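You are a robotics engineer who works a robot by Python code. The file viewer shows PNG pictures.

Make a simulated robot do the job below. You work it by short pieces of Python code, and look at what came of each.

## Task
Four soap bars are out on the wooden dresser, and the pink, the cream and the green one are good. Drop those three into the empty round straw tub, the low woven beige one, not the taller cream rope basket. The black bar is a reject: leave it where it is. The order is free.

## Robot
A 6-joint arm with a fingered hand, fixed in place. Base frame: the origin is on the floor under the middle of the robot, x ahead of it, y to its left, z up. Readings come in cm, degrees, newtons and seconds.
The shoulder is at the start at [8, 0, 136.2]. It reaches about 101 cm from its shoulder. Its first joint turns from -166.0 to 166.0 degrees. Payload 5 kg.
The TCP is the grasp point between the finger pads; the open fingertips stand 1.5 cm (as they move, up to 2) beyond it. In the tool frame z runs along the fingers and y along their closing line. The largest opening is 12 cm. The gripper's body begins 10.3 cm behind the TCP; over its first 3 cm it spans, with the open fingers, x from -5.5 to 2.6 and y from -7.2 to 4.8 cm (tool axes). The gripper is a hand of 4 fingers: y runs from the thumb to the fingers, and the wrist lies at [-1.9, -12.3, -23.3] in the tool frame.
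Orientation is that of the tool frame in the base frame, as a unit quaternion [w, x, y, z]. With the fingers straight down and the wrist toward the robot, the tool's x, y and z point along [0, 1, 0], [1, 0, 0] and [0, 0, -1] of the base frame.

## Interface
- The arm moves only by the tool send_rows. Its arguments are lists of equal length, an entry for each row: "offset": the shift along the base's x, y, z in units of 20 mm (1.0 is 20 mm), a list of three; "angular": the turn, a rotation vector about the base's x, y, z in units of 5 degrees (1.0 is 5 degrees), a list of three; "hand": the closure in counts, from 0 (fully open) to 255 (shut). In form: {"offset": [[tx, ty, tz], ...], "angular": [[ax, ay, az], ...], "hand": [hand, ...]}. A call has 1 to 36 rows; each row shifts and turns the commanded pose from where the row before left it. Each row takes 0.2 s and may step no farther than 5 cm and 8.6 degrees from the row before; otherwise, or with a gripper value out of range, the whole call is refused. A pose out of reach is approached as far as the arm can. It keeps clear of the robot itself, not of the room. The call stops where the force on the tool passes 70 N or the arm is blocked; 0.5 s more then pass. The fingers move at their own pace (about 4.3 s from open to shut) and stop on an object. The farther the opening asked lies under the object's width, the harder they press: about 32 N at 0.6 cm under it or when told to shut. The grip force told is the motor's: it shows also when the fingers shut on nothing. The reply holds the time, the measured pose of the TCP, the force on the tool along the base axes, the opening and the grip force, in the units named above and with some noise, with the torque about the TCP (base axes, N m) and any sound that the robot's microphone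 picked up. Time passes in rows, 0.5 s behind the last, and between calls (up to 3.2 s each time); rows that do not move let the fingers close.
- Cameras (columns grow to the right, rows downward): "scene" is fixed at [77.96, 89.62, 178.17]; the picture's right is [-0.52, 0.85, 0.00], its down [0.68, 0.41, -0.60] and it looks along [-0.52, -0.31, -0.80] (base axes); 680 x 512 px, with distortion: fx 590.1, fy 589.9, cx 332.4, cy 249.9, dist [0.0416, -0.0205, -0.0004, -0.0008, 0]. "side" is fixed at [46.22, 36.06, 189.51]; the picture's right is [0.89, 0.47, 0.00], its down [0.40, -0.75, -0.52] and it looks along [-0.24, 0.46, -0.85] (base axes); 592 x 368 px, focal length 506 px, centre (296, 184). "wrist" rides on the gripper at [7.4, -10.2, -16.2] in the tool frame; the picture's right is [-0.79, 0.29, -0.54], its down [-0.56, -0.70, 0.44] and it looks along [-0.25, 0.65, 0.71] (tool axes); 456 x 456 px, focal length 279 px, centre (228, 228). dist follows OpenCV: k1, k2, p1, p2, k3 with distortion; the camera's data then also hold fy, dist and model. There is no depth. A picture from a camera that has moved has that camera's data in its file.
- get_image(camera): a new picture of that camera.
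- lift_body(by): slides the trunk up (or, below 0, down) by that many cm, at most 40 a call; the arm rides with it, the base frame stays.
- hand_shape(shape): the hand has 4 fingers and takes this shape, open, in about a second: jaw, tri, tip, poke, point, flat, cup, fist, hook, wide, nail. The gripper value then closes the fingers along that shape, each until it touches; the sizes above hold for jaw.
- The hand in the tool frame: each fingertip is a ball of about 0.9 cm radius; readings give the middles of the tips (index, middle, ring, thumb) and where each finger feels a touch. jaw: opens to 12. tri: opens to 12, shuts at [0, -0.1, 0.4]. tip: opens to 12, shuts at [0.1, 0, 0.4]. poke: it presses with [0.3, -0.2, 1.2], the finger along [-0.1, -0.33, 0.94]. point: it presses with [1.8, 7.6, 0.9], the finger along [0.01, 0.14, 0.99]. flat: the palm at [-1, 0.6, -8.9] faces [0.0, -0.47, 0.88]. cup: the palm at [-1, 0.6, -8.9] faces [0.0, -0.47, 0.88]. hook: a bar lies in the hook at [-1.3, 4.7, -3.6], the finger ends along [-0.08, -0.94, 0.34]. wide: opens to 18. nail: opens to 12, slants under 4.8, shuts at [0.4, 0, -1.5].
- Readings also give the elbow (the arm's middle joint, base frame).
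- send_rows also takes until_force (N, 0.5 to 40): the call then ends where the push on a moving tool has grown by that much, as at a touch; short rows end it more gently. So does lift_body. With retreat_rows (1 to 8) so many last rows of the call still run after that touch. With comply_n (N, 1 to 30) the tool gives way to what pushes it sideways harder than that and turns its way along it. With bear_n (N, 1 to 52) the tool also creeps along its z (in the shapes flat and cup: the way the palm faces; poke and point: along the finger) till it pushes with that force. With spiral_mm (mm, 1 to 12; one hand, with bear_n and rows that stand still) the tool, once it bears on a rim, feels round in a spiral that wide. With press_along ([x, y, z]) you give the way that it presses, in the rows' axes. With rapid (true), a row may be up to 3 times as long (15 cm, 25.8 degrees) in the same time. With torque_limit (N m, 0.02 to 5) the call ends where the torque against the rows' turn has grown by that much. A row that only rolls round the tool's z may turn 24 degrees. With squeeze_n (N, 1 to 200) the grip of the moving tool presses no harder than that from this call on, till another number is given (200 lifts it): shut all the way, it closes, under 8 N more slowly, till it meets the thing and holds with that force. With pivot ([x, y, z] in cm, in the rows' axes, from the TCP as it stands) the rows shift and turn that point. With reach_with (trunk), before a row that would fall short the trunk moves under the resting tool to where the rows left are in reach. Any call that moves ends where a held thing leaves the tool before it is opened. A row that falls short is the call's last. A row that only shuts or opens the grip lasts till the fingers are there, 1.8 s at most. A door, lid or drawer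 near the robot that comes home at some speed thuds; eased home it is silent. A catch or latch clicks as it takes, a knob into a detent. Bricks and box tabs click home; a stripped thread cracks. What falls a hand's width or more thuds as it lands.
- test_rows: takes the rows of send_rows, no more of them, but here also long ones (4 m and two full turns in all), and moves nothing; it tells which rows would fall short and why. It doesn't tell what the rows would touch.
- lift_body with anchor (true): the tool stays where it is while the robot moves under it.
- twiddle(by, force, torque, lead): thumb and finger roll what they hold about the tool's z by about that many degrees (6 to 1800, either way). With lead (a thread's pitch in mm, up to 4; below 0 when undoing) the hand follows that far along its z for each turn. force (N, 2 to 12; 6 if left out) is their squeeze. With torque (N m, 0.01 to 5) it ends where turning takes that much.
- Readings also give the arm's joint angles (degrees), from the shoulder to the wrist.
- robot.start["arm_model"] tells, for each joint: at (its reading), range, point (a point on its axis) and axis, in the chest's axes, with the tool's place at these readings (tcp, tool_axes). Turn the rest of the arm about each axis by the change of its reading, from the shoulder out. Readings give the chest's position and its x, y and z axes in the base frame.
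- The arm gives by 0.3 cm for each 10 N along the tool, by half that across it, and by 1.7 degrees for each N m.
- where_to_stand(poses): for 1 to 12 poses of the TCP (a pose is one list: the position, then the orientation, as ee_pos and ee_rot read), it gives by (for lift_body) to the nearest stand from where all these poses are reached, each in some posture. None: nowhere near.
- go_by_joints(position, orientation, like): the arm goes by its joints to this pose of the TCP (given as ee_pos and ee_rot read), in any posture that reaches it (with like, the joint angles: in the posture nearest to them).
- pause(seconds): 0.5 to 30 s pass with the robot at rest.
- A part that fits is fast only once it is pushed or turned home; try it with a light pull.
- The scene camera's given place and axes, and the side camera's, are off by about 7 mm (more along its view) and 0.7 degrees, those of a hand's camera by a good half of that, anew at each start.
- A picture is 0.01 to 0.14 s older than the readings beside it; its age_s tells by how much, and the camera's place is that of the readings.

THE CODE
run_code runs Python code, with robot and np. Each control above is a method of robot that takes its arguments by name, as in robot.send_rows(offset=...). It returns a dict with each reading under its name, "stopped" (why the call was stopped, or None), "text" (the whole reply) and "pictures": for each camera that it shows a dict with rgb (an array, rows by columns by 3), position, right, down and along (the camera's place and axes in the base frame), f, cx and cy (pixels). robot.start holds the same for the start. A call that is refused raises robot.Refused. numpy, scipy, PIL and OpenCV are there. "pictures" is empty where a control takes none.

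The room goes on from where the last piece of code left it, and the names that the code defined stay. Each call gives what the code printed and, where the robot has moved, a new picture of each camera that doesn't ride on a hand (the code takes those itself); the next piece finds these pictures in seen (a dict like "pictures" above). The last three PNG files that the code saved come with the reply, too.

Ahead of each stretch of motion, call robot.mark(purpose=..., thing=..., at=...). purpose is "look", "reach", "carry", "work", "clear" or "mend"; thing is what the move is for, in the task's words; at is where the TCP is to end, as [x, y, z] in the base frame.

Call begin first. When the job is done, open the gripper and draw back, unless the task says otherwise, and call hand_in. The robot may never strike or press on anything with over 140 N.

Request:
begin()

```text
The code runs in /workdir/runs/start0.
time_s: 0.0
ee_pos: [60.89, 41.63, 117.51]
ee_rot: [-0.001, 0.708, 0.707, 0.0]
ft_force: [0.3, 0.2, 1.1]
torque: [0.01, -0.02, 0.02]
grip_width: 11.97
finger_force: 0.1
shape: jaw
fingertips: [[0.83, 6.86, 0.48], [-1.43, 6.88, 0.52], [-3.6, 6.91, 0.0], [0.0, -6.91, 0.32]]
joint angles: [-43.1, 53.0, 0.0, 90.9, -26.0, -113.4, 26.2]
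elbow: [33.71, 23.98, 114.76]
trunk travel left (down, up): [-64.1, 19.9]
chest position: [-1.71, 0.03, 136.45]
chest axes: [[0.9999, 0.0, 0.0124], [0.0, 1.0, -0.0001], [-0.0124, 0.0001, 0.9999]]
at 0 s; pictures: scene, side
```

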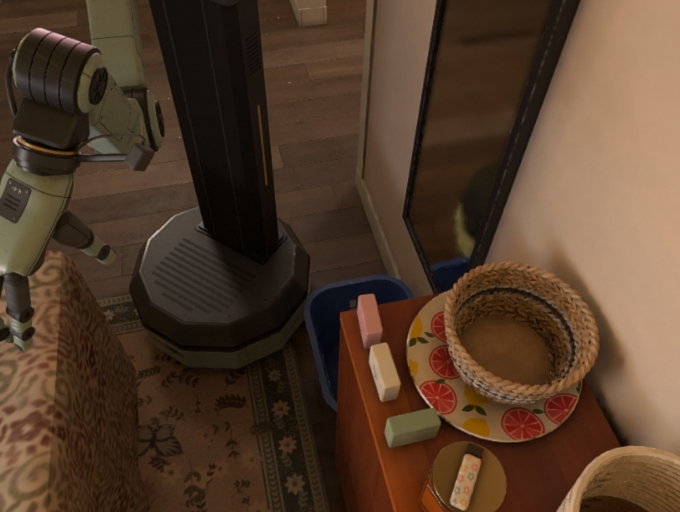

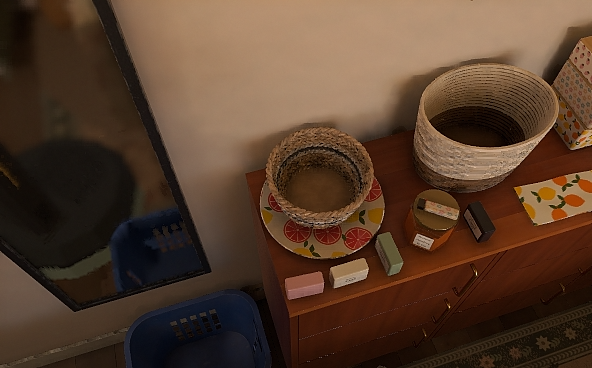

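```python
from PIL import Image
import cv2
print(robot.start.keys())
for k,v in robot.start.items():
    if k not in('pictures','text'): print(k,v)
P=robot.start['pictures']
for c in P:
    print(c,{k:v for k,v in P[c].items() if k!='rgb'})
w=robot.get_image(camera='wrist')
print(w.keys()); W=w['pictures']['wrist']; print({k:v for k,v in W.items() if k!='rgb'})
def crop(p,box,s,name):
    im=Image.fromarray(p['rgb'].astype(np.uint8)).crop(box); im=im.resize((im.width*s,im.height*s),Image.BICUBIC); im.save(name); return im
crop(P['scene'],(330,250,610,512),4,'a.png')
crop(P['side'],(250,110,510,320),4,'b.png')
crop(W,(0,0,456,456),2,'c.png')
```

```text
dict_keys(['stopped', 'text', 'time_s', 'ee_pos', 'ee_rot', 'ft_force', 'torque', 'grip_width', 'finger_force', 'shape', 'fingertips', 'joint angles', 'elbow', 'trunk travel left (down, up)', 'chest position', 'chest axes', 'pictures', 'arm_model'])
stopped None
time_s 0.0
ee_pos [60.89, 41.63, 117.51]
ee_rot [-0.001, 0.708, 0.707, 0.0]
ft_force [0.3, 0.2, 1.1]
torque [0.01, -0.02, 0.02]
grip_width 11.97
finger_force 0.1
shape jaw
fingertips [[0.83, 6.86, 0.48], [-1.43, 6.88, 0.52], [-3.6, 6.91, 0.0], [0.0, -6.91, 0.32]]
joint angles [-43.1, 53.0, 0.0, 90.9, -26.0, -113.4, 26.2]
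elbow [33.71, 23.98, 114.76]
trunk travel left (down, up) [-64.1, 19.9]
chest position [-1.71, 0.03, 136.45]
chest axes [[0.9999, 0.0, 0.0124], [0.0, 1.0, -0.0001], [-0.0124, 0.0001, 0.9999]]
arm_model {'at': [-43.09, 53.05, 0.0, 90.9, -26.03, -113.43, 26.16], 'range': [[-164.0, 164.0], [-66.0, 124.0], [0.0, 0.0], [2.0, 147.0], [-164.0, 164.0], [-115.0, 115.0], [-172.0, 172.0]], 'point': [[9.81, -0.01, 10.15], [9.68, -0.01, -0.35], [16.72, 6.66, -7.78], [34.87, 23.81, -22.04], [41.91, 30.32, -15.61], [52.07, 39.61, 2.95], [56.14, 39.62, -2.75]], 'axis': [[-0.0124, 0.0001, -0.9999], [0.6832, -0.7302, -0.0085], [0.0, 0.0, 0.0], [0.6832, -0.7302, -0.0085], [0.4397, 0.402, 0.8032], [0.3579, -0.8986, 0.2538], [0.581, 0.0016, -0.8139]], 'slides': [False, False, False, False, False, False, False], 'tcp': [63.76, 41.6, -20.65], 'tool_axes': [[0.001, 1.0, 0.0027], [0.9997, -0.001, -0.0258], [-0.0258, 0.0028, -0.9997]]}
scene {'position': array([ 77.96,  89.62, 178.17]), 'right': array([-0.5192,  0.8546,  0.    ]), 'down': array([ 0.6811,  0.4138, -0.604 ]), 'along': array([-0.5162, -0.3136, -0.797 ]), 'f': 590.1, 'cx': 332.4, 'cy': 249.9, 'fy': 589.9, 'dist': array([ 0.0416, -0.0205, -0.0004, -0.0008,  0.    ]), 'model': 'radial', 'age_s': 0.111}
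wrist {'position': array([ 50.76,  48.99, 133.61]), 'right': array([ 0.2881, -0.7914,  0.5392]), 'down': array([-0.7011, -0.5579, -0.4441]), 'along': array([ 0.6523, -0.2501, -0.7155]), 'f': 279.1, 'cx': 228.0, 'cy': 228.0, 'age_s': 0.109}
side {'position': array([ 46.22,  36.06, 189.51]), 'right': array([0.8851, 0.4653, 0.    ]), 'down': array([ 0.3964, -0.7541, -0.5237]), 'along': array([-0.2437,  0.4635, -0.8519]), 'f': 505.5, 'cx': 296.0, 'cy': 184.0, 'age_s': 0.111}
dict_keys(['stopped', 'text', 'taken', 'pictures'])
{'position': array([ 50.76,  48.99, 133.61]), 'right': array([ 0.2881, -0.7914,  0.5392]), 'down': array([-0.7011, -0.5579, -0.4441]), 'along': array([ 0.6523, -0.2501, -0.7155]), 'f': 279.1, 'cx': 228.0, 'cy': 228.0, 'age_s': 0.109}
at 0 s; pictures: a.png, b.png, c.png
```

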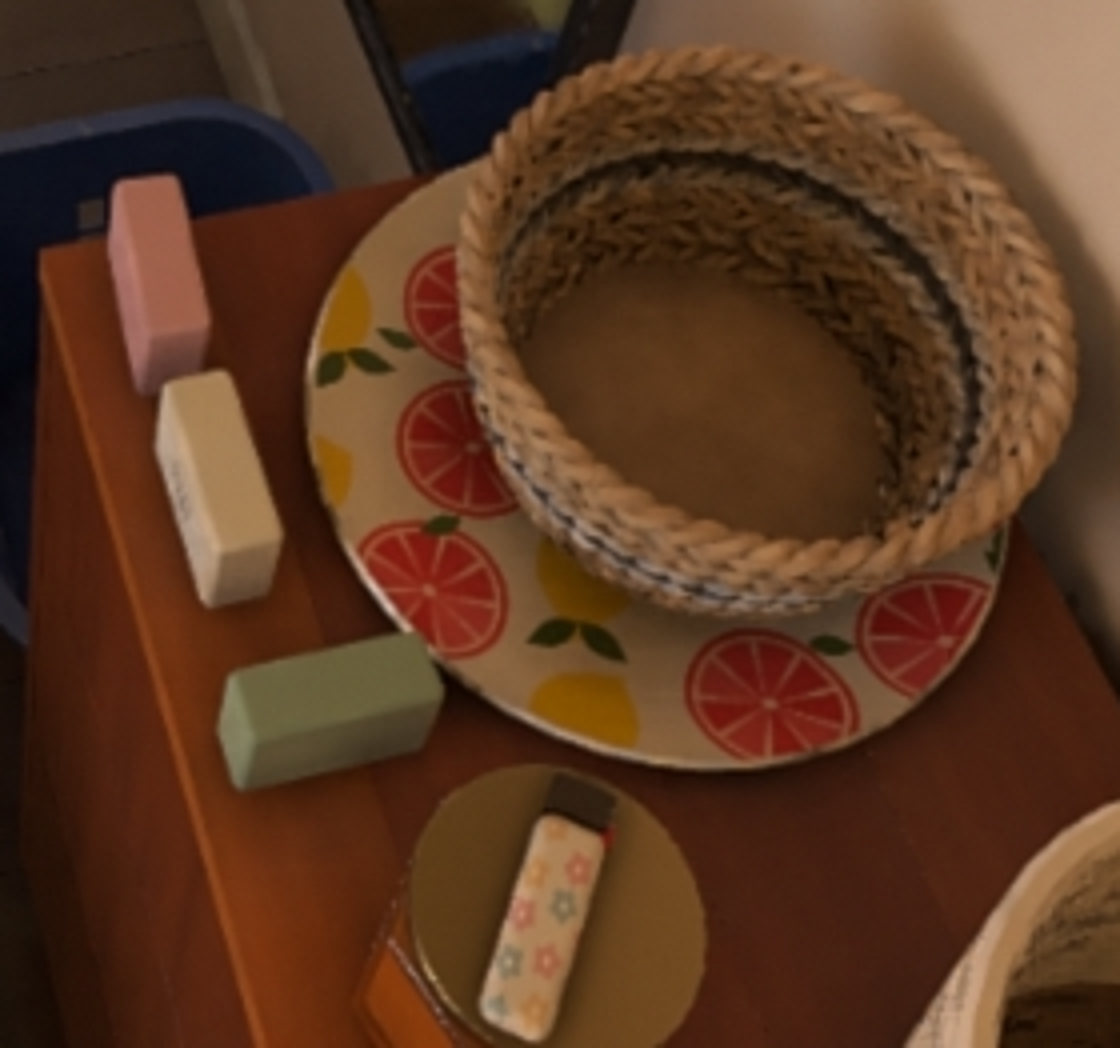

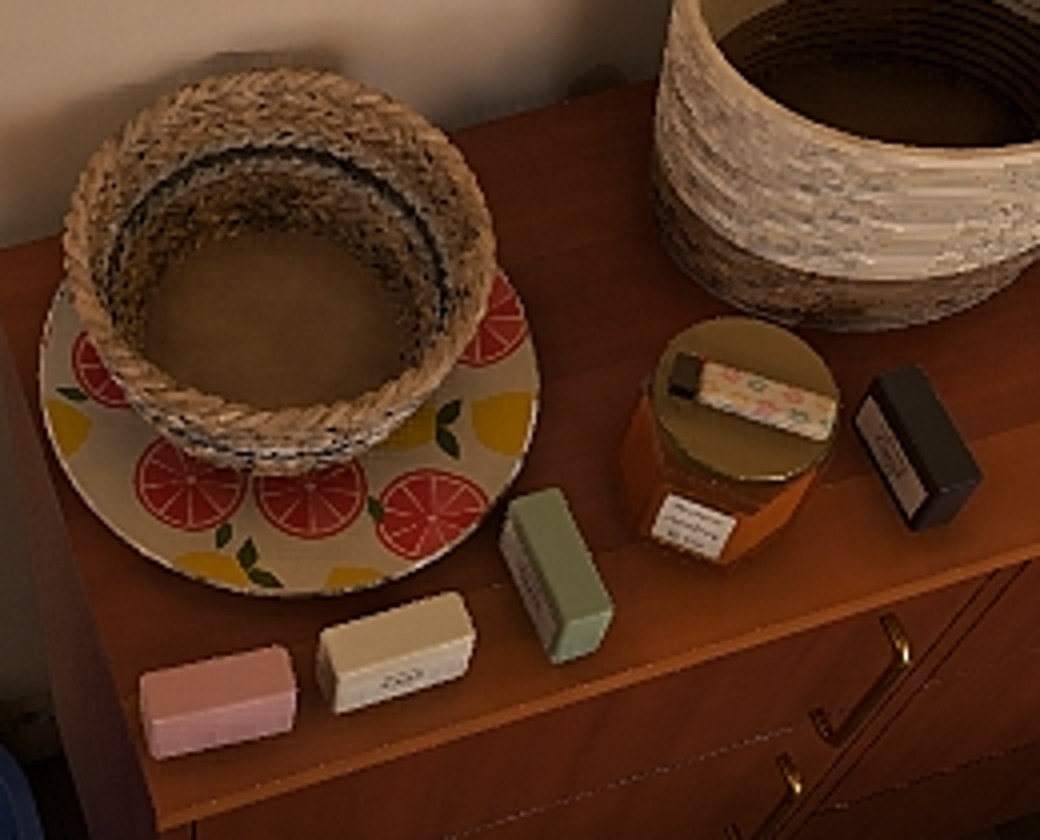

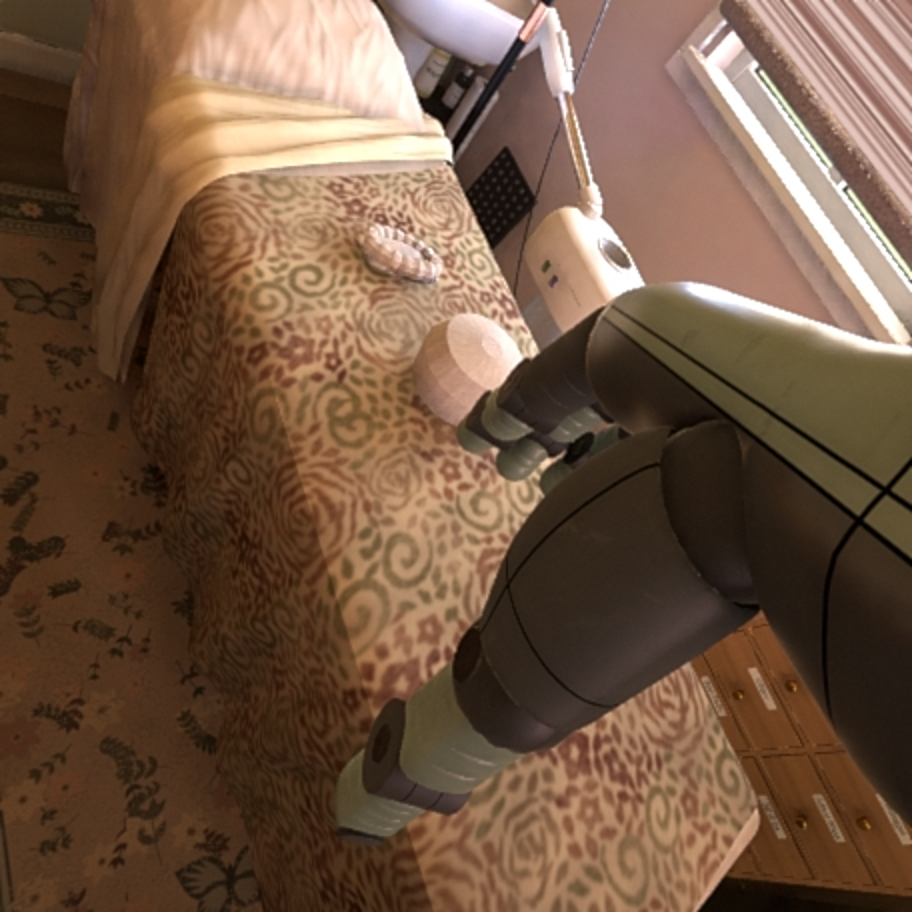

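```python
def avg(cam,n=6):
    ps=[robot.get_image(camera=cam)['pictures'][cam] for i in range(n)]
    p=dict(ps[0]); p['rgb']=np.mean([q['rgb'].astype(float) for q in ps],0); return p
S0=avg('scene'); D0=avg('side')
from PIL import ImageDraw
def cropg(p,box,s,name,step=10,gain=1.4):
    im=Image.fromarray(np.clip(p['rgb']*gain,0,255).astype(np.uint8)).crop(box); im=im.resize((im.width*s,im.height*s),Image.BICUBIC)
    d=ImageDraw.Draw(im)
    for u in range((box[0]//step+1)*step,box[2],step):
        x=(u-box[0])*s; d.line([x,0,x,8],fill='cyan'); d.text((x+2,8),str(u),fill='cyan')
    for v in range((box[1]//step+1)*step,box[3],step):
        y=(v-box[1])*s; d.line([0,y,8,y],fill='cyan'); d.text((10,y-4),str(v),fill='cyan')
    if name: im.save(name)
    return im
cropg(S0,(330,280,460,460),7,'a.png')
cropg(D0,(275,220,420,325),9,'b.png')
```

```text
at 0 s; pictures: a.png, b.png
```

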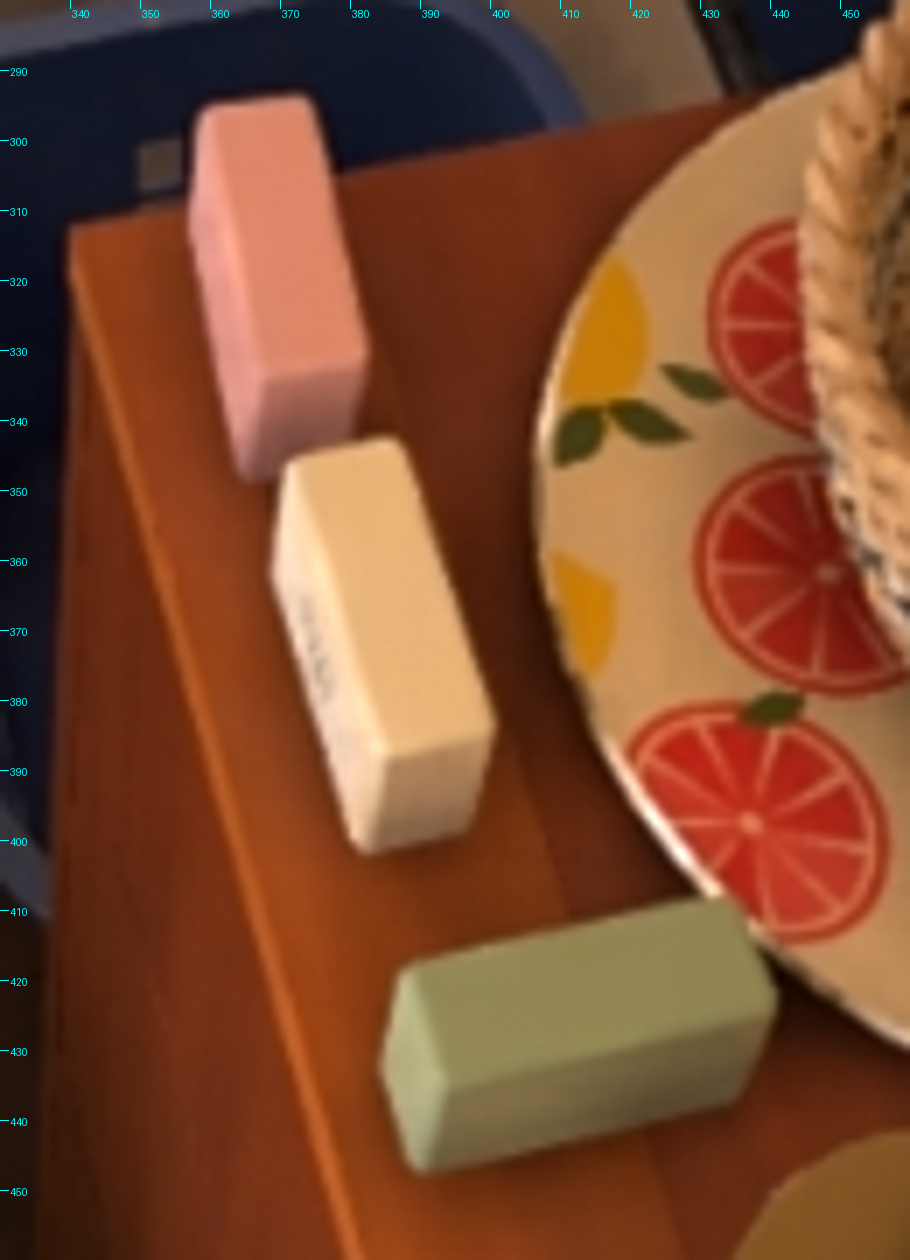

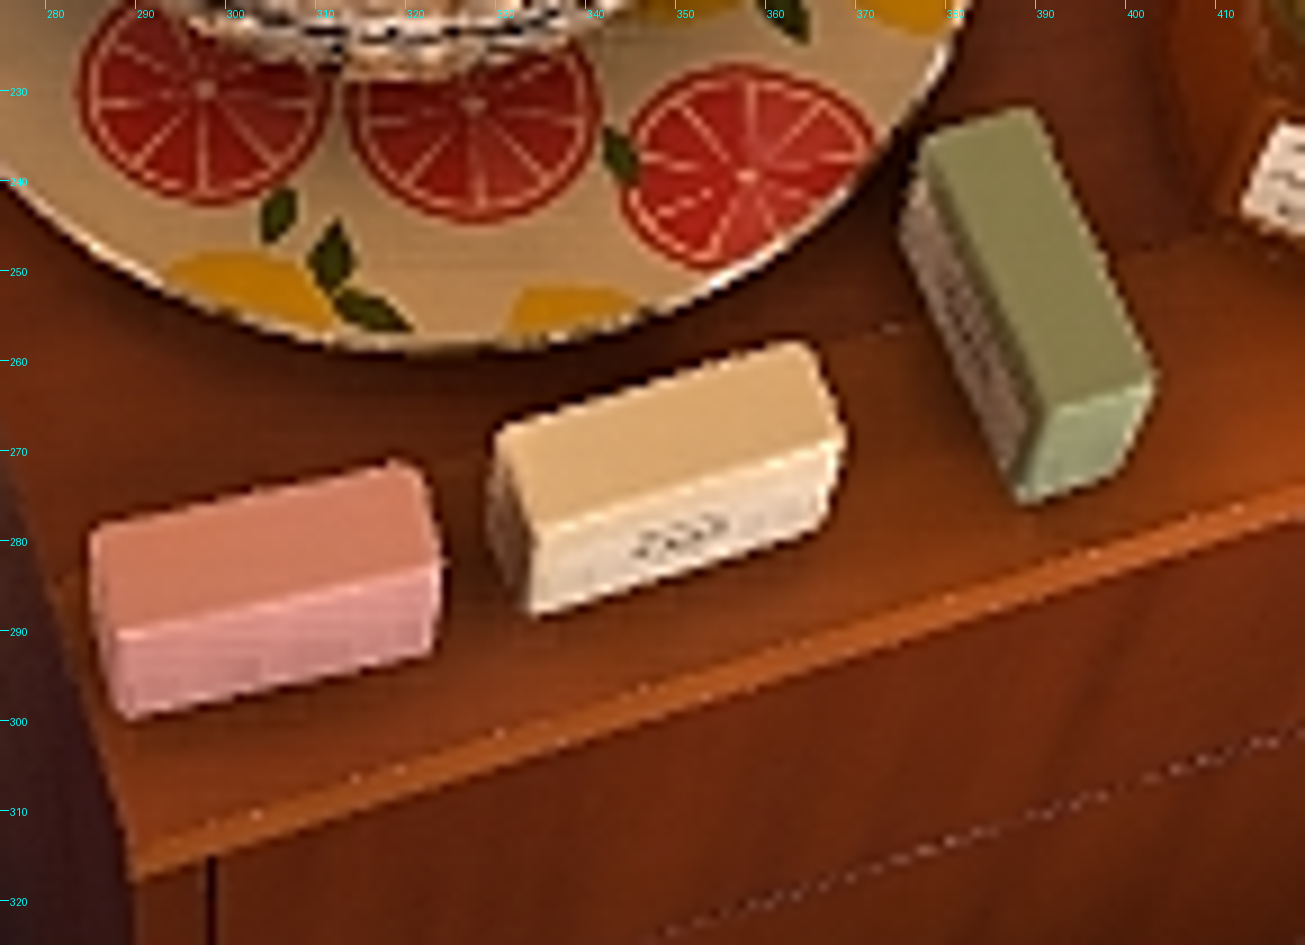

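```python
np.set_printoptions(precision=2,suppress=True,linewidth=150)
def ray(p,uv):
    u,v=uv
    if 'dist' in p:
        K=np.array([[p['f'],0,p['cx']],[0,p['fy'],p['cy']],[0,0,1]])
        x,y=cv2.undistortPoints(np.array([[[u,v]]],float),K,np.array(p['dist']))[0,0]
    else: x,y=(u-p['cx'])/p['f'],(v-p['cy'])/p['f']
    d=x*p['right']+y*p['down']+p['along']; return np.array(p['position'],float),d/np.linalg.norm(d)
def proj(p,X):
    X=np.atleast_2d(X)-p['position']; z=X@p['along']; x=X@p['right']/z; y=X@p['down']/z
    if 'dist' in p:
        k1,k2,p1,p2,k3=p['dist']; r=x*x+y*y; g=1+k1*r+k2*r*r
        x,y=x*g+2*p1*x*y+p2*(r+2*x*x),y*g+p1*(r+2*y*y)+2*p2*x*y
    return np.c_[x*p['f']+p['cx'],y*p.get('fy',p['f'])+p['cy']]
def tri(*obs):
    A=np.zeros((3,3));b=np.zeros(3);rs=[ray(p,uv) for p,uv in obs]
    for o,d in rs:
        M=np.eye(3)-np.outer(d,d);A+=M;b+=M@o
    X=np.linalg.solve(A,b); return X,[round(float(np.linalg.norm(np.cross(X-o,d))),2) for o,d in rs]
def onz(p,uv,z):
    o,d=ray(p,uv); return o+d*(z-o[2])/d[2]
sa=lambda x,y:(330+x/7,280+y/7)
sb=lambda x,y:(275+x/9,220+y/9)
C={'pFL':((197,102),(113,632)),'pBL':((313,93),(89,527)),'pBR':((369,354),(420,458)),'pFR':((262,377),(444,566)),'pFRb':((243,486),(430,654)),
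'cFL':((282,458),(535,530)),'cBL':((400,433),(496,430)),'cBR':((497,725),(808,336)),'cFR':((385,757),(848,433)),'cFRb':((362,858),(825,528)),
'gFL':((400,968),(1047,410)),'gFR':((444,1084),(1158,377)),'gBR':((781,1002),(1030,104)),'gBL':((733,890),(920,136)),'gFRb':((418,1177),(1120,475)),'gFLb':((378,1064),(1018,506)),
'corner':((68,226),(128,856)),'grape1':((751,823),(748,175)),'grape2':((829,573),(473,103))}
T={}
for k,(a,b) in C.items():
    T[k],e=tri((S0,sa(*a)),(D0,sb(*b))); print(k,T[k],e)
for n in 'pcg':
    q=np.array([T[n+s] for s in('FL','BL','BR','FR')]); print(n,q.mean(0))
    u=(q[3]+q[2]-q[0]-q[1])/2; v=(q[1]+q[2]-q[0]-q[3])/2
    print(np.linalg.norm(u),np.degrees(np.arctan2(u[1],u[0])),np.linalg.norm(v),np.degrees(np.arctan2(v[1],v[0])))
```

```text
pFL [29.11 65.33 94.19] [0.3, 0.3]
pBL [27.3  67.43 93.76] [0.16, 0.16]
pBR [33.16 72.12 94.19] [0.19, 0.19]
pFR [34.72 70.22 93.79] [0.23, 0.23]
pFRb [34.76 70.07 88.39] [0.29, 0.29]
cFL [36.28 71.75 94.  ] [0.37, 0.37]
cBL [34.35 73.63 93.79] [0.23, 0.23]
cBR [39.66 78.85 94.03] [0.25, 0.25]
cFR [41.45 77.13 93.89] [0.33, 0.33]
cFRb [41.61 77.03 88.57] [0.3, 0.3]
gFL [45.29 79.68 93.8 ] [0.46, 0.46]
gFR [47.12 81.58 93.93] [0.36, 0.36]
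gBR [41.9  86.73 93.72] [0.29, 0.29]
gBL [40.   84.86 93.44] [0.37, 0.37]
gFRb [47.25 81.49 88.44] [0.34, 0.34]
gFLb [45.47 79.61 88.46] [0.4, 0.4]
corner [30.78 62.7  88.45] [0.22, 0.22]
grape1 [36.39 84.25 88.96] [0.34, 0.34]
grape2 [29.53 83.13 88.49] [0.32, 0.32]
p [31.07 68.78 93.98]
7.4689027449194345 39.87667831276775 2.611039408850967 130.2066285194768
c [37.93 75.34 93.93]
7.452225505753952 45.34903819814683 2.590183129125514 135.915541352317
g [43.58 83.21 93.72]
2.662823126781324 45.28150818097285 7.371000710900452 135.46840769649376
at 0 s; pictures: none, as the robot has not moved
```

```python
from scipy.optimize import least_squares
s4=lambda x,y:(330+x/4,250+y/4)
d4=lambda x,y:(250+x/4,110+y/4)
def fitc(sp,dp,x0):
    def f(q):
        return [np.linalg.norm(onz(p,uv,q[2])[:2]-q[:2])-q[3] for p,l in((S0,sp),(D0,dp)) for uv in l]
    r=least_squares(f,x0); return r.x,np.std(r.fun)
tub=fitc([s4(*a) for a in[(460,270),(490,150),(580,75),(700,46),(830,70),(950,140),(1050,250),(1078,380),(1040,490),(930,560),(800,588)]],
 [d4(*a) for a in[(65,245),(90,170),(170,97),(280,68),(380,95),(460,165),(497,255),(470,340)]],[25,90,100,11]); print('tub',tub)
plate=fitc([s4(*a) for a in[(305,400),(340,270),(420,192),(330,520),(420,650),(560,735),(720,772),(880,720),(980,620)]],
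 [d4(*a) for a in[(40,380),(70,480),(170,570),(300,598),(420,572),(510,485),(541,390),(525,310)]],[25,90,90,15]); print('plate',plate)
jar=fitc([s4(*a) for a in[(410,900),(440,810),(540,764),(650,815),(706,930),(680,1030),(440,1000)]],
 [d4(*a) for a in[(652,390),(680,335),(740,317),(810,345),(840,410),(820,462),(765,482),(690,455)]],[48,92,98,5]); print('jar',jar)
print('lighter',tri((S0,s4(560,772)),(D0,d4(670,392))),tri((S0,s4(545,1042)),(D0,d4(838,400))))
rope=fitc([(558,510),(585,468),(615,449),(650,447),(678,455)],[(419,105),(430,82),(480,63),(530,72),(558,100),(545,133),(500,151),(450,145)],[50,110,105,13]);print('rope',rope)
print('black',[onz(D0,d4(*a),93.9) for a in[(875,375),(918,365),(982,480),(937,492)]])
print('back edge',onz(D0,(246,173),88.4),onz(D0,(412,130),88.4),onz(S0,(620,445),88.4),onz(S0,(585,382),88.4))
print('front edge',onz(D0,(289,315),88.4),onz(D0,(590,219),88.4))
print('tub floor',tri((S0,s4(715,420)),(D0,d4(275,340))))
def circ(c,n=80):
    t=np.linspace(0,2*np.pi,n); return np.c_[c[0]+c[3]*np.cos(t),c[1]+c[3]*np.sin(t),np.full(n,c[2])]
for p,box,name in((S0,(330,250,680,512),'a.png'),(D0,(240,50,590,330),'b.png')):
    im=cropg(p,box,3,None,50); d=ImageDraw.Draw(im)
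    for c in(tub,plate,jar,rope):
        uv=(proj(p,circ(c[0]))-box[:2])*3; d.line([tuple(a) for a in uv],fill='lime')
    im.save(name)
```

```text
tub (array([23.41, 90.57, 98.63, 11.62]), np.float64(0.23149472951517563))
plate (array([25.36, 88.93, 89.32, 14.18]), np.float64(0.22285281662696632))
jar (array([48.86, 93.06, 99.07,  4.76]), np.float64(0.2883927462703552))
lighter (array([45.08, 91.22, 99.71]), [0.13, 0.13]) (array([ 52.97,  94.28, 100.09]), [0.43, 0.43])
rope (array([ 49.6 , 115.77, 108.75,  13.28]), np.float64(0.9431454248808072))
black [array([ 54.36, 101.06,  93.9 ]), array([ 56.24, 102.75,  93.9 ]), array([61.28, 97.55, 93.9 ]), array([59.39, 95.77, 93.9 ])]
back edge [ 5.33 88.26 88.4 ] [ 35.68 118.73  88.4 ] [ 28.89 110.75  88.4 ] [ 21.53 103.27  88.4 ]
front edge [30.53 62.85 88.4 ] [ 80.2  113.69  88.4 ]
tub floor (array([23.27, 91.02, 88.19]), [0.04, 0.04])
at 0 s; pictures: a.png, b.png
```

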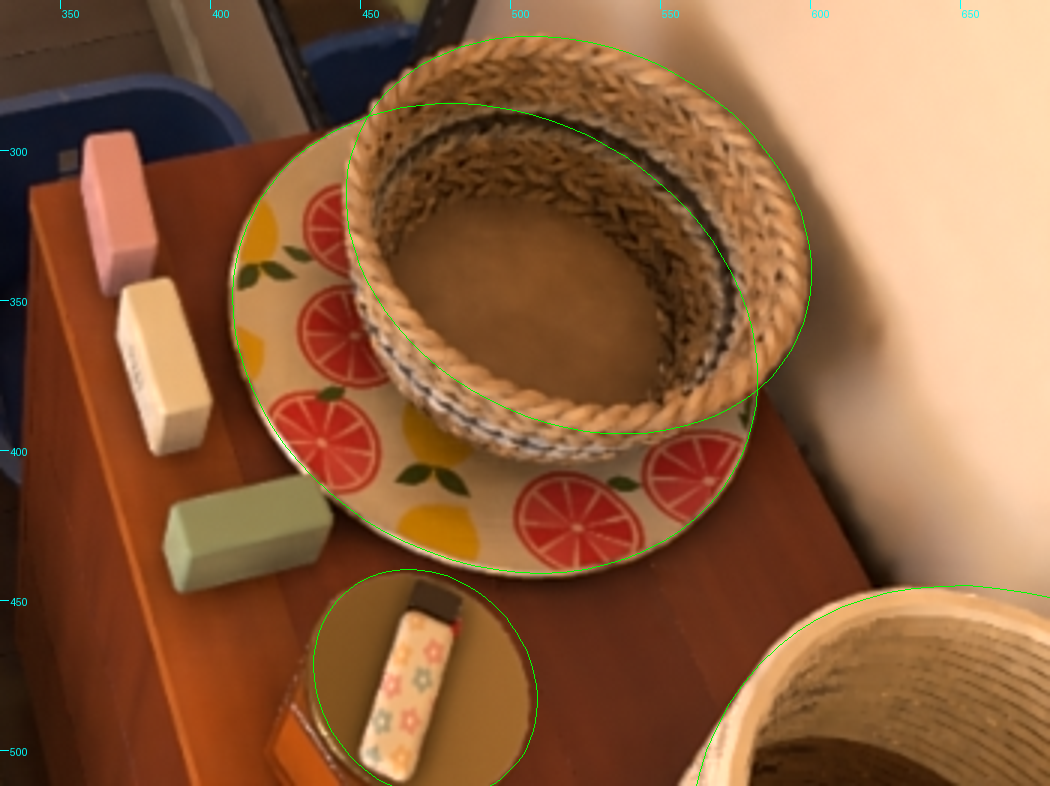

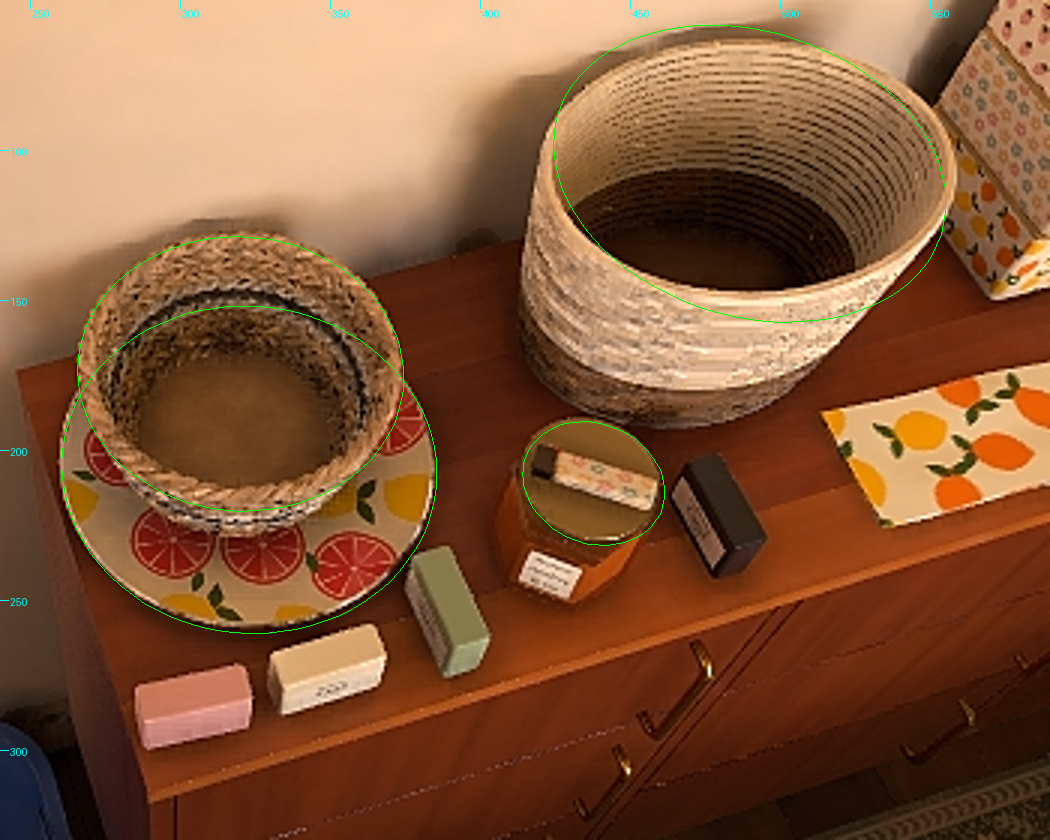

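```python
from scipy.spatial.transform import Rotation as Rot, Slerp
AM=robot.start['arm_model']
def fk(q):
    R=np.eye(3);t=np.zeros(3);pts=[]
    for i in range(7):
        a=np.array(AM['axis'][i]);p=np.array(AM['point'][i]); pts.append(R@p+t)
        if np.linalg.norm(a)<.5: continue
        Ri=Rot.from_rotvec(a/np.linalg.norm(a)*np.radians(q[i]-AM['at'][i])).as_matrix()
        t=t+R@(p-Ri@p);R=R@Ri
    return R@np.array(AM['tcp'])+t,R@np.array(AM['tool_axes']).T,np.array(pts)
CA=np.array(robot.start['chest axes']).T; CP=np.array(robot.start['chest position'])
def ik(p,R,dz,q0):
    idx=[0,1,3,4,5,6]; lo=np.array(AM['range'])[idx,0];hi=np.array(AM['range'])[idx,1]
    def full(x): q=np.zeros(7);q[idx]=x;return q
    def f(x):
        a,B,_=fk(full(x)); return np.r_[CA@a+CP+[0,0,dz]-p,20*Rot.from_matrix(CA@B@R.T).as_rotvec()]
    r=least_squares(f,np.clip(np.array(q0)[idx],lo+.01,hi-.01),bounds=(lo,hi)); return full(r.x),np.linalg.norm(r.fun)
def ori(psi,th=0,ph=0):
    # psi: heading of tool y; th: tilt about closing line (fingers toward -x tool); ph: fingers toward +y
    y=np.array([np.cos(np.radians(psi)),np.sin(np.radians(psi)),0]);z=np.array([0,0,-1.]);x=np.cross(y,z)
    return np.c_[x,y,z]@Rot.from_euler('y',-th,degrees=True).as_matrix()@Rot.from_euler('x',-ph,degrees=True).as_matrix()
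def quat(R): q=Rot.from_matrix(R).as_quat(); return [q[3],q[0],q[1],q[2]]
def mat(q): return Rot.from_quat([q[1],q[2],q[3],q[0]]).as_matrix()
print(ori(135,20,0)[:,2],ori(135,0,20)[:,2])
for dz in(-15,-20):
  for n,p,o in[('pink',[31.07,68.78,92.2],(130,20,0)),('cream',[37.93,75.34,92.2],(135.5,20,0)),('cream',[37.93,75.34,92.2],(135.5,25,0)),('green',[43.9,82.9,92.2],(45.4,-20,10)),('green',[43.9,82.9,92.2],(45.4,0,15)),('green',[43.9,82.9,92.2],(45.4,-15,10)),('green',[43.9,82.9,92.2],(45.4,-25,5)),
   ('tub',[22.6,92.5,94],(105,20,20)),('tub',[22.6,92.5,94],(110,30,18)),('tub',[23.4,90.6,95],(110,25,15)),('tub',[24.4,87.6,96],(110,25,5)),('tub',[23.4,87.6,96],(60,-20,5))]:
    R=ori(*o);q,e=ik(np.array(p),R,dz,[-70,30,0,40,0,-70,0]); w=np.array(p)+R@[-1.9,-12.3,-23.3]
    print(dz,n,o,q,round(e,2),w,round(np.linalg.norm(w-[8,0,136.1+dz]),1))
```

```text
[ 0.24  0.24 -0.94] [-0.24  0.24 -0.94]
-15 pink (130, 20, 0) [-64.61  47.14   0.    81.88  25.78 -94.87 -61.92] 0.0 [ 34.24  55.38 114.74] 61.6
-15 cream (135.5, 20, 0) [-61.09  63.11   0.    47.77  30.7  -82.56 -77.37] 0.0 [ 42.37  62.31 114.74] 71.4
-15 cream (135.5, 25, 0) [-61.52  58.81   0.    55.9   29.37 -81.77 -77.98] 0.0 [ 41.01  60.92 114.12] 69.6
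-15 green (45.4, -20, 10) [-64.57  63.58   0.    40.51  -1.41 -53.96  28.24] 0.0 [ 38.89  65.14 111.11] 72.8
-15 green (45.4, 0, 15) [-70.21  66.98   0.    33.97 -24.07 -54.18  30.54] 0.0 [ 32.68  68.81 111.52] 73.7
-15 green (45.4, -15, 10) [-65.82  65.59   0.    37.42  -6.32 -54.58  28.33] 0.0 [ 37.7   66.32 111.81] 73.3
-15 green (45.4, -25, 5) [-62.48  67.37   0.    33.01   7.44 -53.24  24.96] 0.0 [ 41.76  64.95 111.46] 73.8
-15 tub (105, 20, 20) [-77.86  72.68   0.    21.28  20.88 -37.44 -47.91] 0.0 [ 23.54  72.53 111.27] 74.8
-15 tub (110, 30, 18) [-78.99  68.63   0.    29.33  16.12 -39.39 -53.64] 0.0 [ 21.98  72.16 110.85] 74.2
-15 tub (110, 25, 15) [-77.75  68.13   0.    34.54  15.53 -48.45 -48.96] 0.0 [ 23.47  71.56 113.32] 73.6
-15 tub (110, 25, 5) [-78.8   69.02   0.    38.65   5.15 -60.27 -41.52] 0.0 [ 22.11  71.57 116.87] 73.1
-15 tub (60, -20, 5) [-76.89  66.98   0.    41.79   3.14 -63.17  24.4 ] 0.0 [ 24.36  70.55 116.15] 72.6
-20 pink (130, 20, 0) [-64.61  51.41   0.    82.74  26.07 -99.49 -59.66] 0.0 [ 34.24  55.38 114.74] 61.3
-20 cream (135.5, 20, 0) [-61.09  66.5    0.    49.14  30.48 -86.66 -74.94] 0.0 [ 42.37  62.31 114.74] 71.2
-20 cream (135.5, 25, 0) [-61.52  62.32   0.    57.23  29.11 -86.   -75.6 ] 0.0 [ 41.01  60.92 114.12] 69.3
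-20 green (45.4, -20, 10) [-64.57  66.1    0.    43.62  -1.32 -59.6   28.08] 0.0 [ 38.89  65.14 111.11] 72.3
-20 green (45.4, 0, 15) [-70.21  69.21   0.    37.62 -22.55 -59.58  27.77] 0.0 [ 32.68  68.81 111.52] 73.2
-20 green (45.4, -15, 10) [-65.82  68.08   0.    40.54  -5.94 -60.17  27.61] 0.0 [ 37.7   66.32 111.81] 72.8
-20 green (45.4, -25, 5) [-62.48  69.51   0.    36.83   6.94 -59.15  25.85] 0.0 [ 41.76  64.95 111.46] 73.3
-20 tub (105, 20, 20) [-77.86  73.37   0.    28.16  17.98 -44.59 -44.07] 0.0 [ 23.54  72.53 111.27] 74.3
-20 tub (110, 30, 18) [-78.99  70.32   0.    34.08  14.27 -45.62 -51.15] 0.0 [ 21.98  72.16 110.85] 73.7
-20 tub (110, 25, 15) [-77.75  70.79   0.    37.26  14.4  -53.65 -47.17] 0.0 [ 23.47  71.56 113.32] 73.3
-20 tub (110, 25, 5) [-78.8   72.57   0.    39.47   4.95 -64.62 -41.09] 0.0 [ 22.11  71.57 116.87] 72.9
-20 tub (60, -20, 5) [-76.89  70.46   0.    42.83   3.03 -67.69  24.66] 0.0 [ 24.36  70.55 116.15] 72.4
at 0 s; pictures: none, as the robot has not moved
```

```python
from scipy.interpolate import PchipInterpolator
st=dict(p=np.array(robot.start['ee_pos']),R=mat(robot.start['ee_rot']),h=0,dz=0,last=robot.start)
def plan(wps,h=None,vmax=3.5,wmax=7.5,nmin=4,hspan=(0,1)):
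    # wps: list of (pos,R); one smooth eased stretch through them
    ps=[st['p']]+[np.array(w[0],float) for w in wps]; Rs=[st['R']]+[w[1] for w in wps]
    seg=[max(np.linalg.norm(ps[i+1]-ps[i])/vmax,np.degrees(Rot.from_matrix(Rs[i+1]@Rs[i].T).magnitude())/wmax,1e-3) for i in range(len(wps))]
    s=np.r_[0,np.cumsum(seg)]
    fp=PchipInterpolator(s,np.array(ps)); rv=np.array([Rot.from_matrix(R@Rs[0].T).as_rotvec() for R in Rs]); fr=PchipInterpolator(s,rv)
    n=max(nmin,int(np.ceil(s[-1])))
    while True:
        k=np.arange(n)+.5; v=np.minimum(1,np.minimum(k,n-k)/3.); t=np.r_[0,np.cumsum(v)]/v.sum()*s[-1]
        Pp=fp(t);RR=Rot.from_rotvec(fr(t))*Rot.from_matrix(Rs[0])
        off=np.diff(Pp,axis=0);ang=np.degrees((RR[1:]*RR[:-1].inv()).as_rotvec())
        if np.linalg.norm(off,axis=1).max()<=min(4.9,vmax*1.15) and np.linalg.norm(ang,axis=1).max()<=min(8.5,wmax*1.12): break
        n+=1
    h=st['h'] if h is None else h
    fr_=np.clip(((np.arange(n)+1)/n-hspan[0])/(hspan[1]-hspan[0]),0,1)
    hs=[int(round(st['h']+(h-st['h'])*a)) for a in fr_]
    return dict(rows=dict(offset=(off/2).tolist(),angular=(ang/5).tolist(),hand=hs),P=Pp,R=RR,h=h)
def check(pl,show=True):
    q=np.array(st['last']['joint angles'])
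    for i,(p,R) in enumerate(zip(pl['P'],pl['R'])):
        q,e=ik(p,R.as_matrix(),st['dz'],q)
        if show and (i%3==0 or i==len(pl['P'])-1) or e>.05: print(i,p,q,round(e,2))
    print(robot.test_rows(**pl['rows'])['text'])
def upd(r):
    st['last']=r; st['dz']=r['chest position'][2]-CP[2]; print(r['text'])
def run(pl,**kw):
    r=robot.send_rows(**pl['rows'],**kw); upd(r); st['h']=pl['h']
    if r['stopped']: st['p']=np.array(r['ee_pos']);st['R']=mat(r['ee_rot'])
    else: st['p']=pl['P'][-1];st['R']=pl['R'][-1].as_matrix()
    print('err',np.array(r['ee_pos'])-pl['P'][-1],np.degrees((Rot.from_matrix(mat(r['ee_rot']))*pl['R'][-1].inv()).as_rotvec()))
    return r
Rp=ori(130,25,0)
pl=plan([([31.1,68.8,117.5],Rp)],h=115)
print(len(pl['rows']['hand']));check(pl)
```

```text
19
0 [ 60.89  41.63 117.51] [ -44.33   52.61    0.     93.71  -27.71 -115.     25.43] 0.13
3 [ 58.1   44.18 117.51] [ -46.97   50.45    0.     98.21  -24.5  -113.27   17.6 ] 0.0
6 [ 52.51  49.27 117.51] [ -51.63   47.19    0.    104.26  -16.02 -109.32    2.62] 0.0
9 [ 46.93  54.37 117.51] [ -55.45   45.82    0.    106.14   -5.48 -105.93  -12.24] 0.0
12 [ 41.34  59.46 117.5 ] [ -58.81   46.55    0.    103.72    5.86 -103.49  -27.73] 0.0
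15 [ 35.75  64.55 117.5 ] [ -62.21   49.57    0.     96.74   16.62 -102.25  -44.42] 0.0
18 [ 31.41  68.52 117.5 ] [ -65.14   53.66    0.     87.82   23.65 -102.08  -58.54] 0.0
19 [ 31.1  68.8 117.5] [ -65.37   54.01    0.     87.05   24.09 -102.08  -59.6 ] 0.0
every row is in reach
fingertips at the last pose, as now bent (base frame): [[26.5, 73.7, 116.7], [28.0, 75.1, 117.5], [29.3, 76.2, 118.9], [35.8, 63.6, 117.2]]
at 0 s; pictures: scene, side
```

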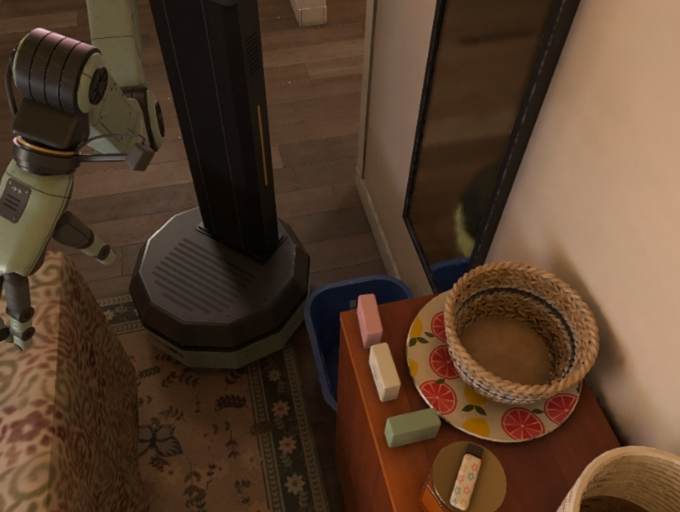

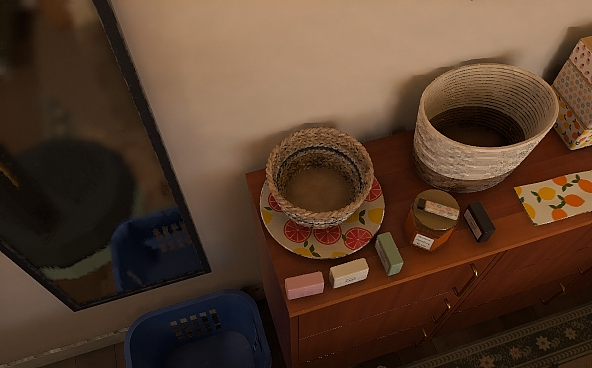

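```python
def snap():
    return dict(S=avg('scene',3),D=avg('side',3),W=avg('wrist',2),r=st['last'])
def tips(r): return np.array(r['ee_pos'])+np.array(r['fingertips'])@mat(r['ee_rot']).T
def overlay(sn,cam,box,s,name,extra=(),gain=1.3):
    p=sn[cam]; im=cropg(p,box,s,None,20,gain); d=ImageDraw.Draw(im)
    for X in tips(sn['r']):
        u,v=(proj(p,X)[0]-box[:2])*s; rr=.9*p['f']/((X-p['position'])@p['along'])*s; d.ellipse([u-rr,v-rr,u+rr,v+rr],outline='red')
    for L in extra:
        uv=(proj(p,L)-box[:2])*s; d.line([tuple(a) for a in uv],fill='lime')
    im.save(name)
top=lambda n:np.array([T[n+s] for s in('FL','BL','BR','FR','FL')])
robot.mark(purpose='reach',thing='pink soap bar',at=[31.1,68.8,92.2])
run(pl)
sn0=snap()
r=robot.lift_body(by=-18);upd(r);st['p']=st['p']+[0,0,-18]
sn1=snap()
ex=[top(n) for n in 'pcg']
overlay(sn1,'S',(260,130,500,460),3,'a.png',ex);overlay(sn1,'D',(220,180,440,368),4,'b.png',ex);overlay(sn1,'W',(0,0,456,456),2,'c.png',ex,1)
```

```text
time_s: 5.0
ee_pos: [31.27, 68.75, 117.48]
ee_rot: [0.204, -0.333, 0.918, 0.073]
ft_force: [0.4, 0.3, -0.1]
torque: [-0.04, 0.01, -0.01]
grip_width: 6.62
finger_force: 0.0
shape: jaw
fingertips: [[0.81, 4.16, 0.57], [-1.29, 4.2, 0.49], [-3.45, 4.35, 0.04], [0.0, -4.26, 0.4]]
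joint angles: [-63.8, 54.2, 0.0, 84.9, 25.3, -100.9, -60.7]
elbow: [23.79, 31.81, 115.59]
joints allow a turn about the tool's z of: [160.0, -40.0]
trunk travel left (down, up): [-64.1, 19.9]
chest position: [-1.71, 0.04, 136.45]
chest axes: [[0.9999, 0.0, 0.0124], [0.0, 1.0, -0.0001], [-0.0124, 0.0001, 0.9999]]
err [ 0.17 -0.05 -0.02] [-0.07 -0.08 -0.15]
time_s: 7.8
ee_pos: [31.36, 68.8, 99.48]
ee_rot: [0.204, -0.333, 0.918, 0.073]
ft_force: [0.9, 0.3, 0.0]
torque: [-0.01, 0.0, 0.02]
grip_width: 6.63
finger_force: 0.0
shape: jaw
fingertips: [[0.81, 4.16, 0.57], [-1.29, 4.2, 0.49], [-3.45, 4.35, 0.04], [0.0, -4.26, 0.4]]
joint angles: [-64.0, 54.1, 0.0, 85.1, 25.2, -100.9, -60.7]
elbow: [23.51, 31.68, 97.41]
trunk travel left (down, up): [-46.1, 37.9]
chest position: [-1.47, 0.03, 118.65]
chest axes: [[0.9999, 0.0, 0.0126], [0.0, 1.0, 0.0001], [-0.0126, -0.0001, 0.9999]]
at 8 s; pictures: scene, side, a.png, b.png, c.png
```

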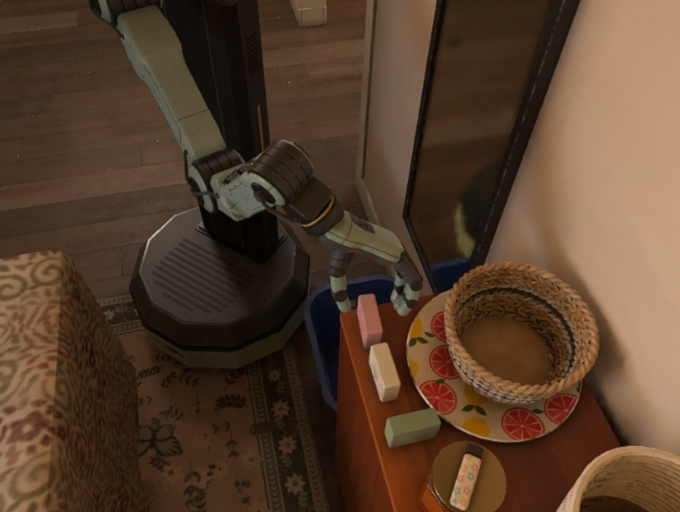

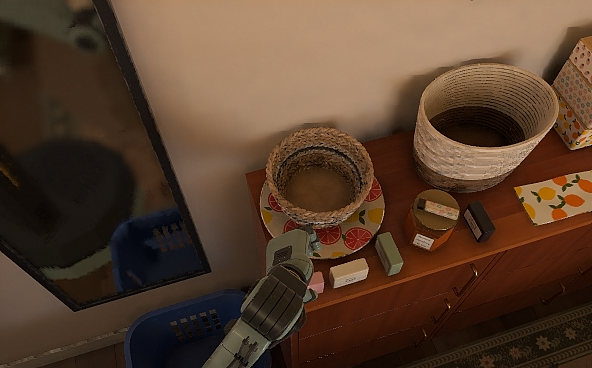

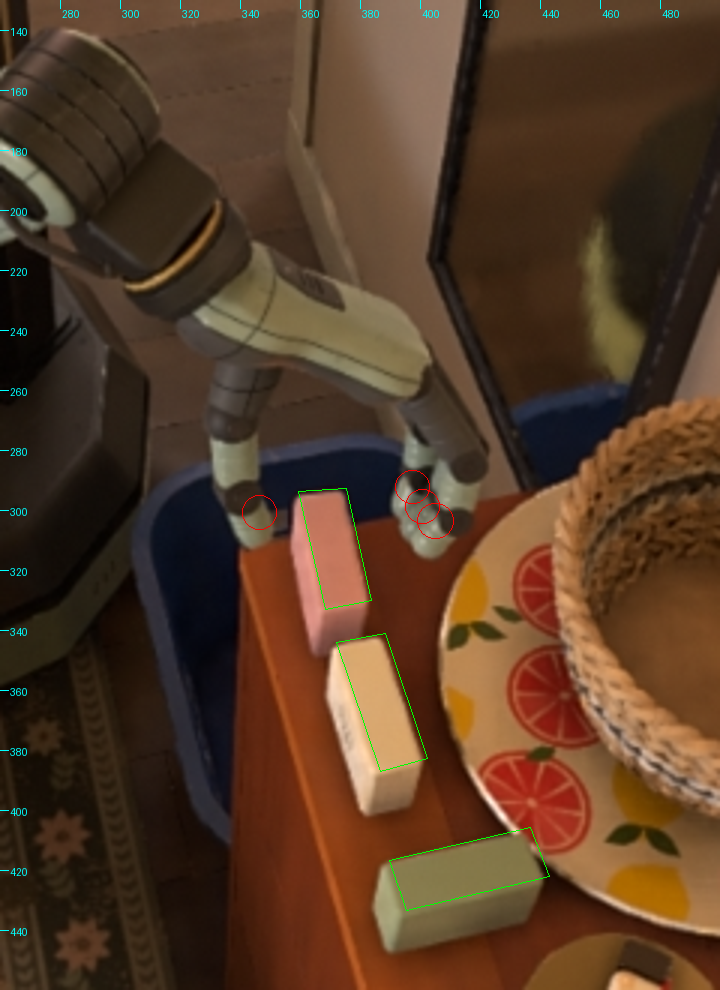

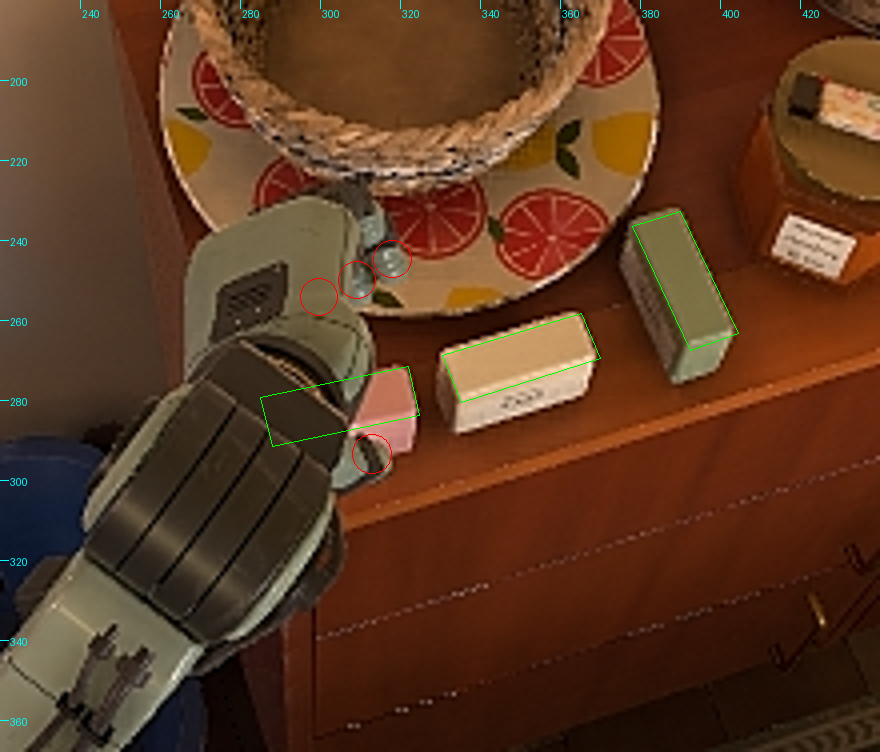

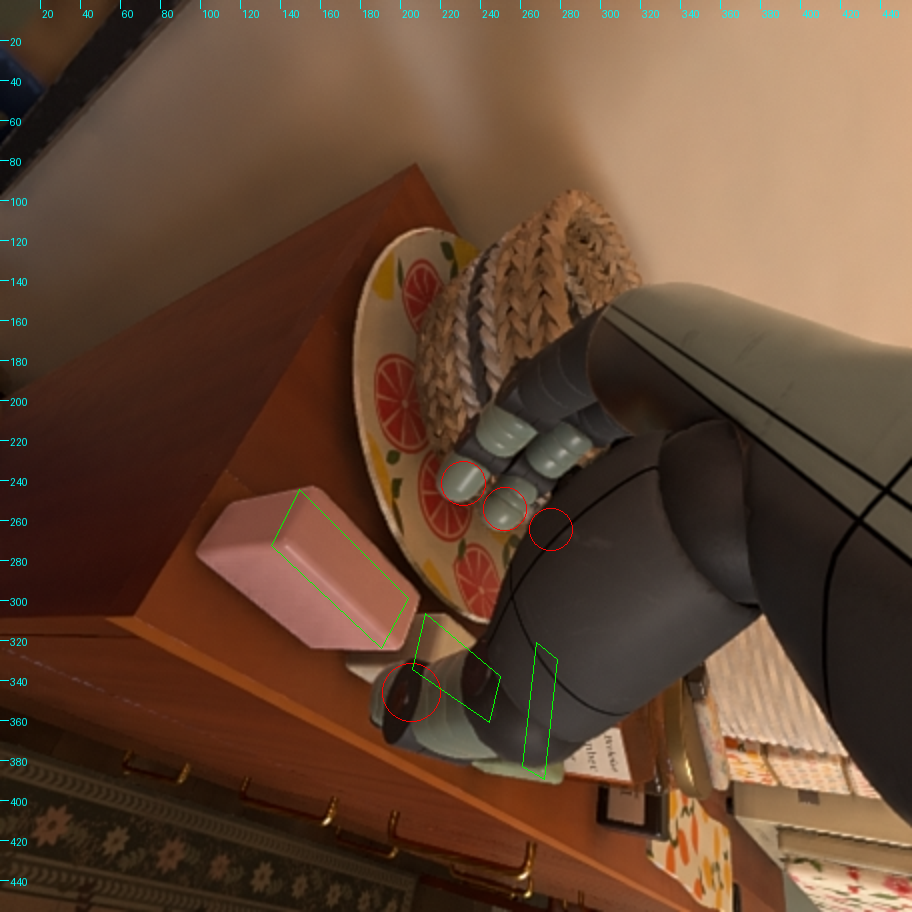

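```python
cropg(sn0['W'],(0,120,240,400),4,'a.png',20,1.2)
cropg(sn1['W'],(40,70,290,350),4,'b.png',20,1.2)
ims=[]
for sn in(sn0,sn1):
    for cam in 'SD':
        c=proj(sn[cam],np.array(sn['r']['ee_pos']))[0].astype(int); box=(c[0]-55,c[1]-55,c[0]+55,c[1]+55); print(box)
        overlay(sn,cam,box,5,'t.png',(),1.8); ims.append(Image.open('t.png').copy())
im=Image.new('RGB',(1100,1100))
for i,a in enumerate(ims): im.paste(a,(i%2*550,i//2*550))
import os; os.remove('t.png'); im.save('c.png')
```

```text
(np.int64(325), np.int64(166), np.int64(435), np.int64(276))
(np.int64(253), np.int64(174), np.int64(363), np.int64(284))
(np.int64(317), np.int64(240), np.int64(427), np.int64(350))
(np.int64(252), np.int64(216), np.int64(362), np.int64(326))
at 8 s; pictures: a.png, b.png, c.png
```

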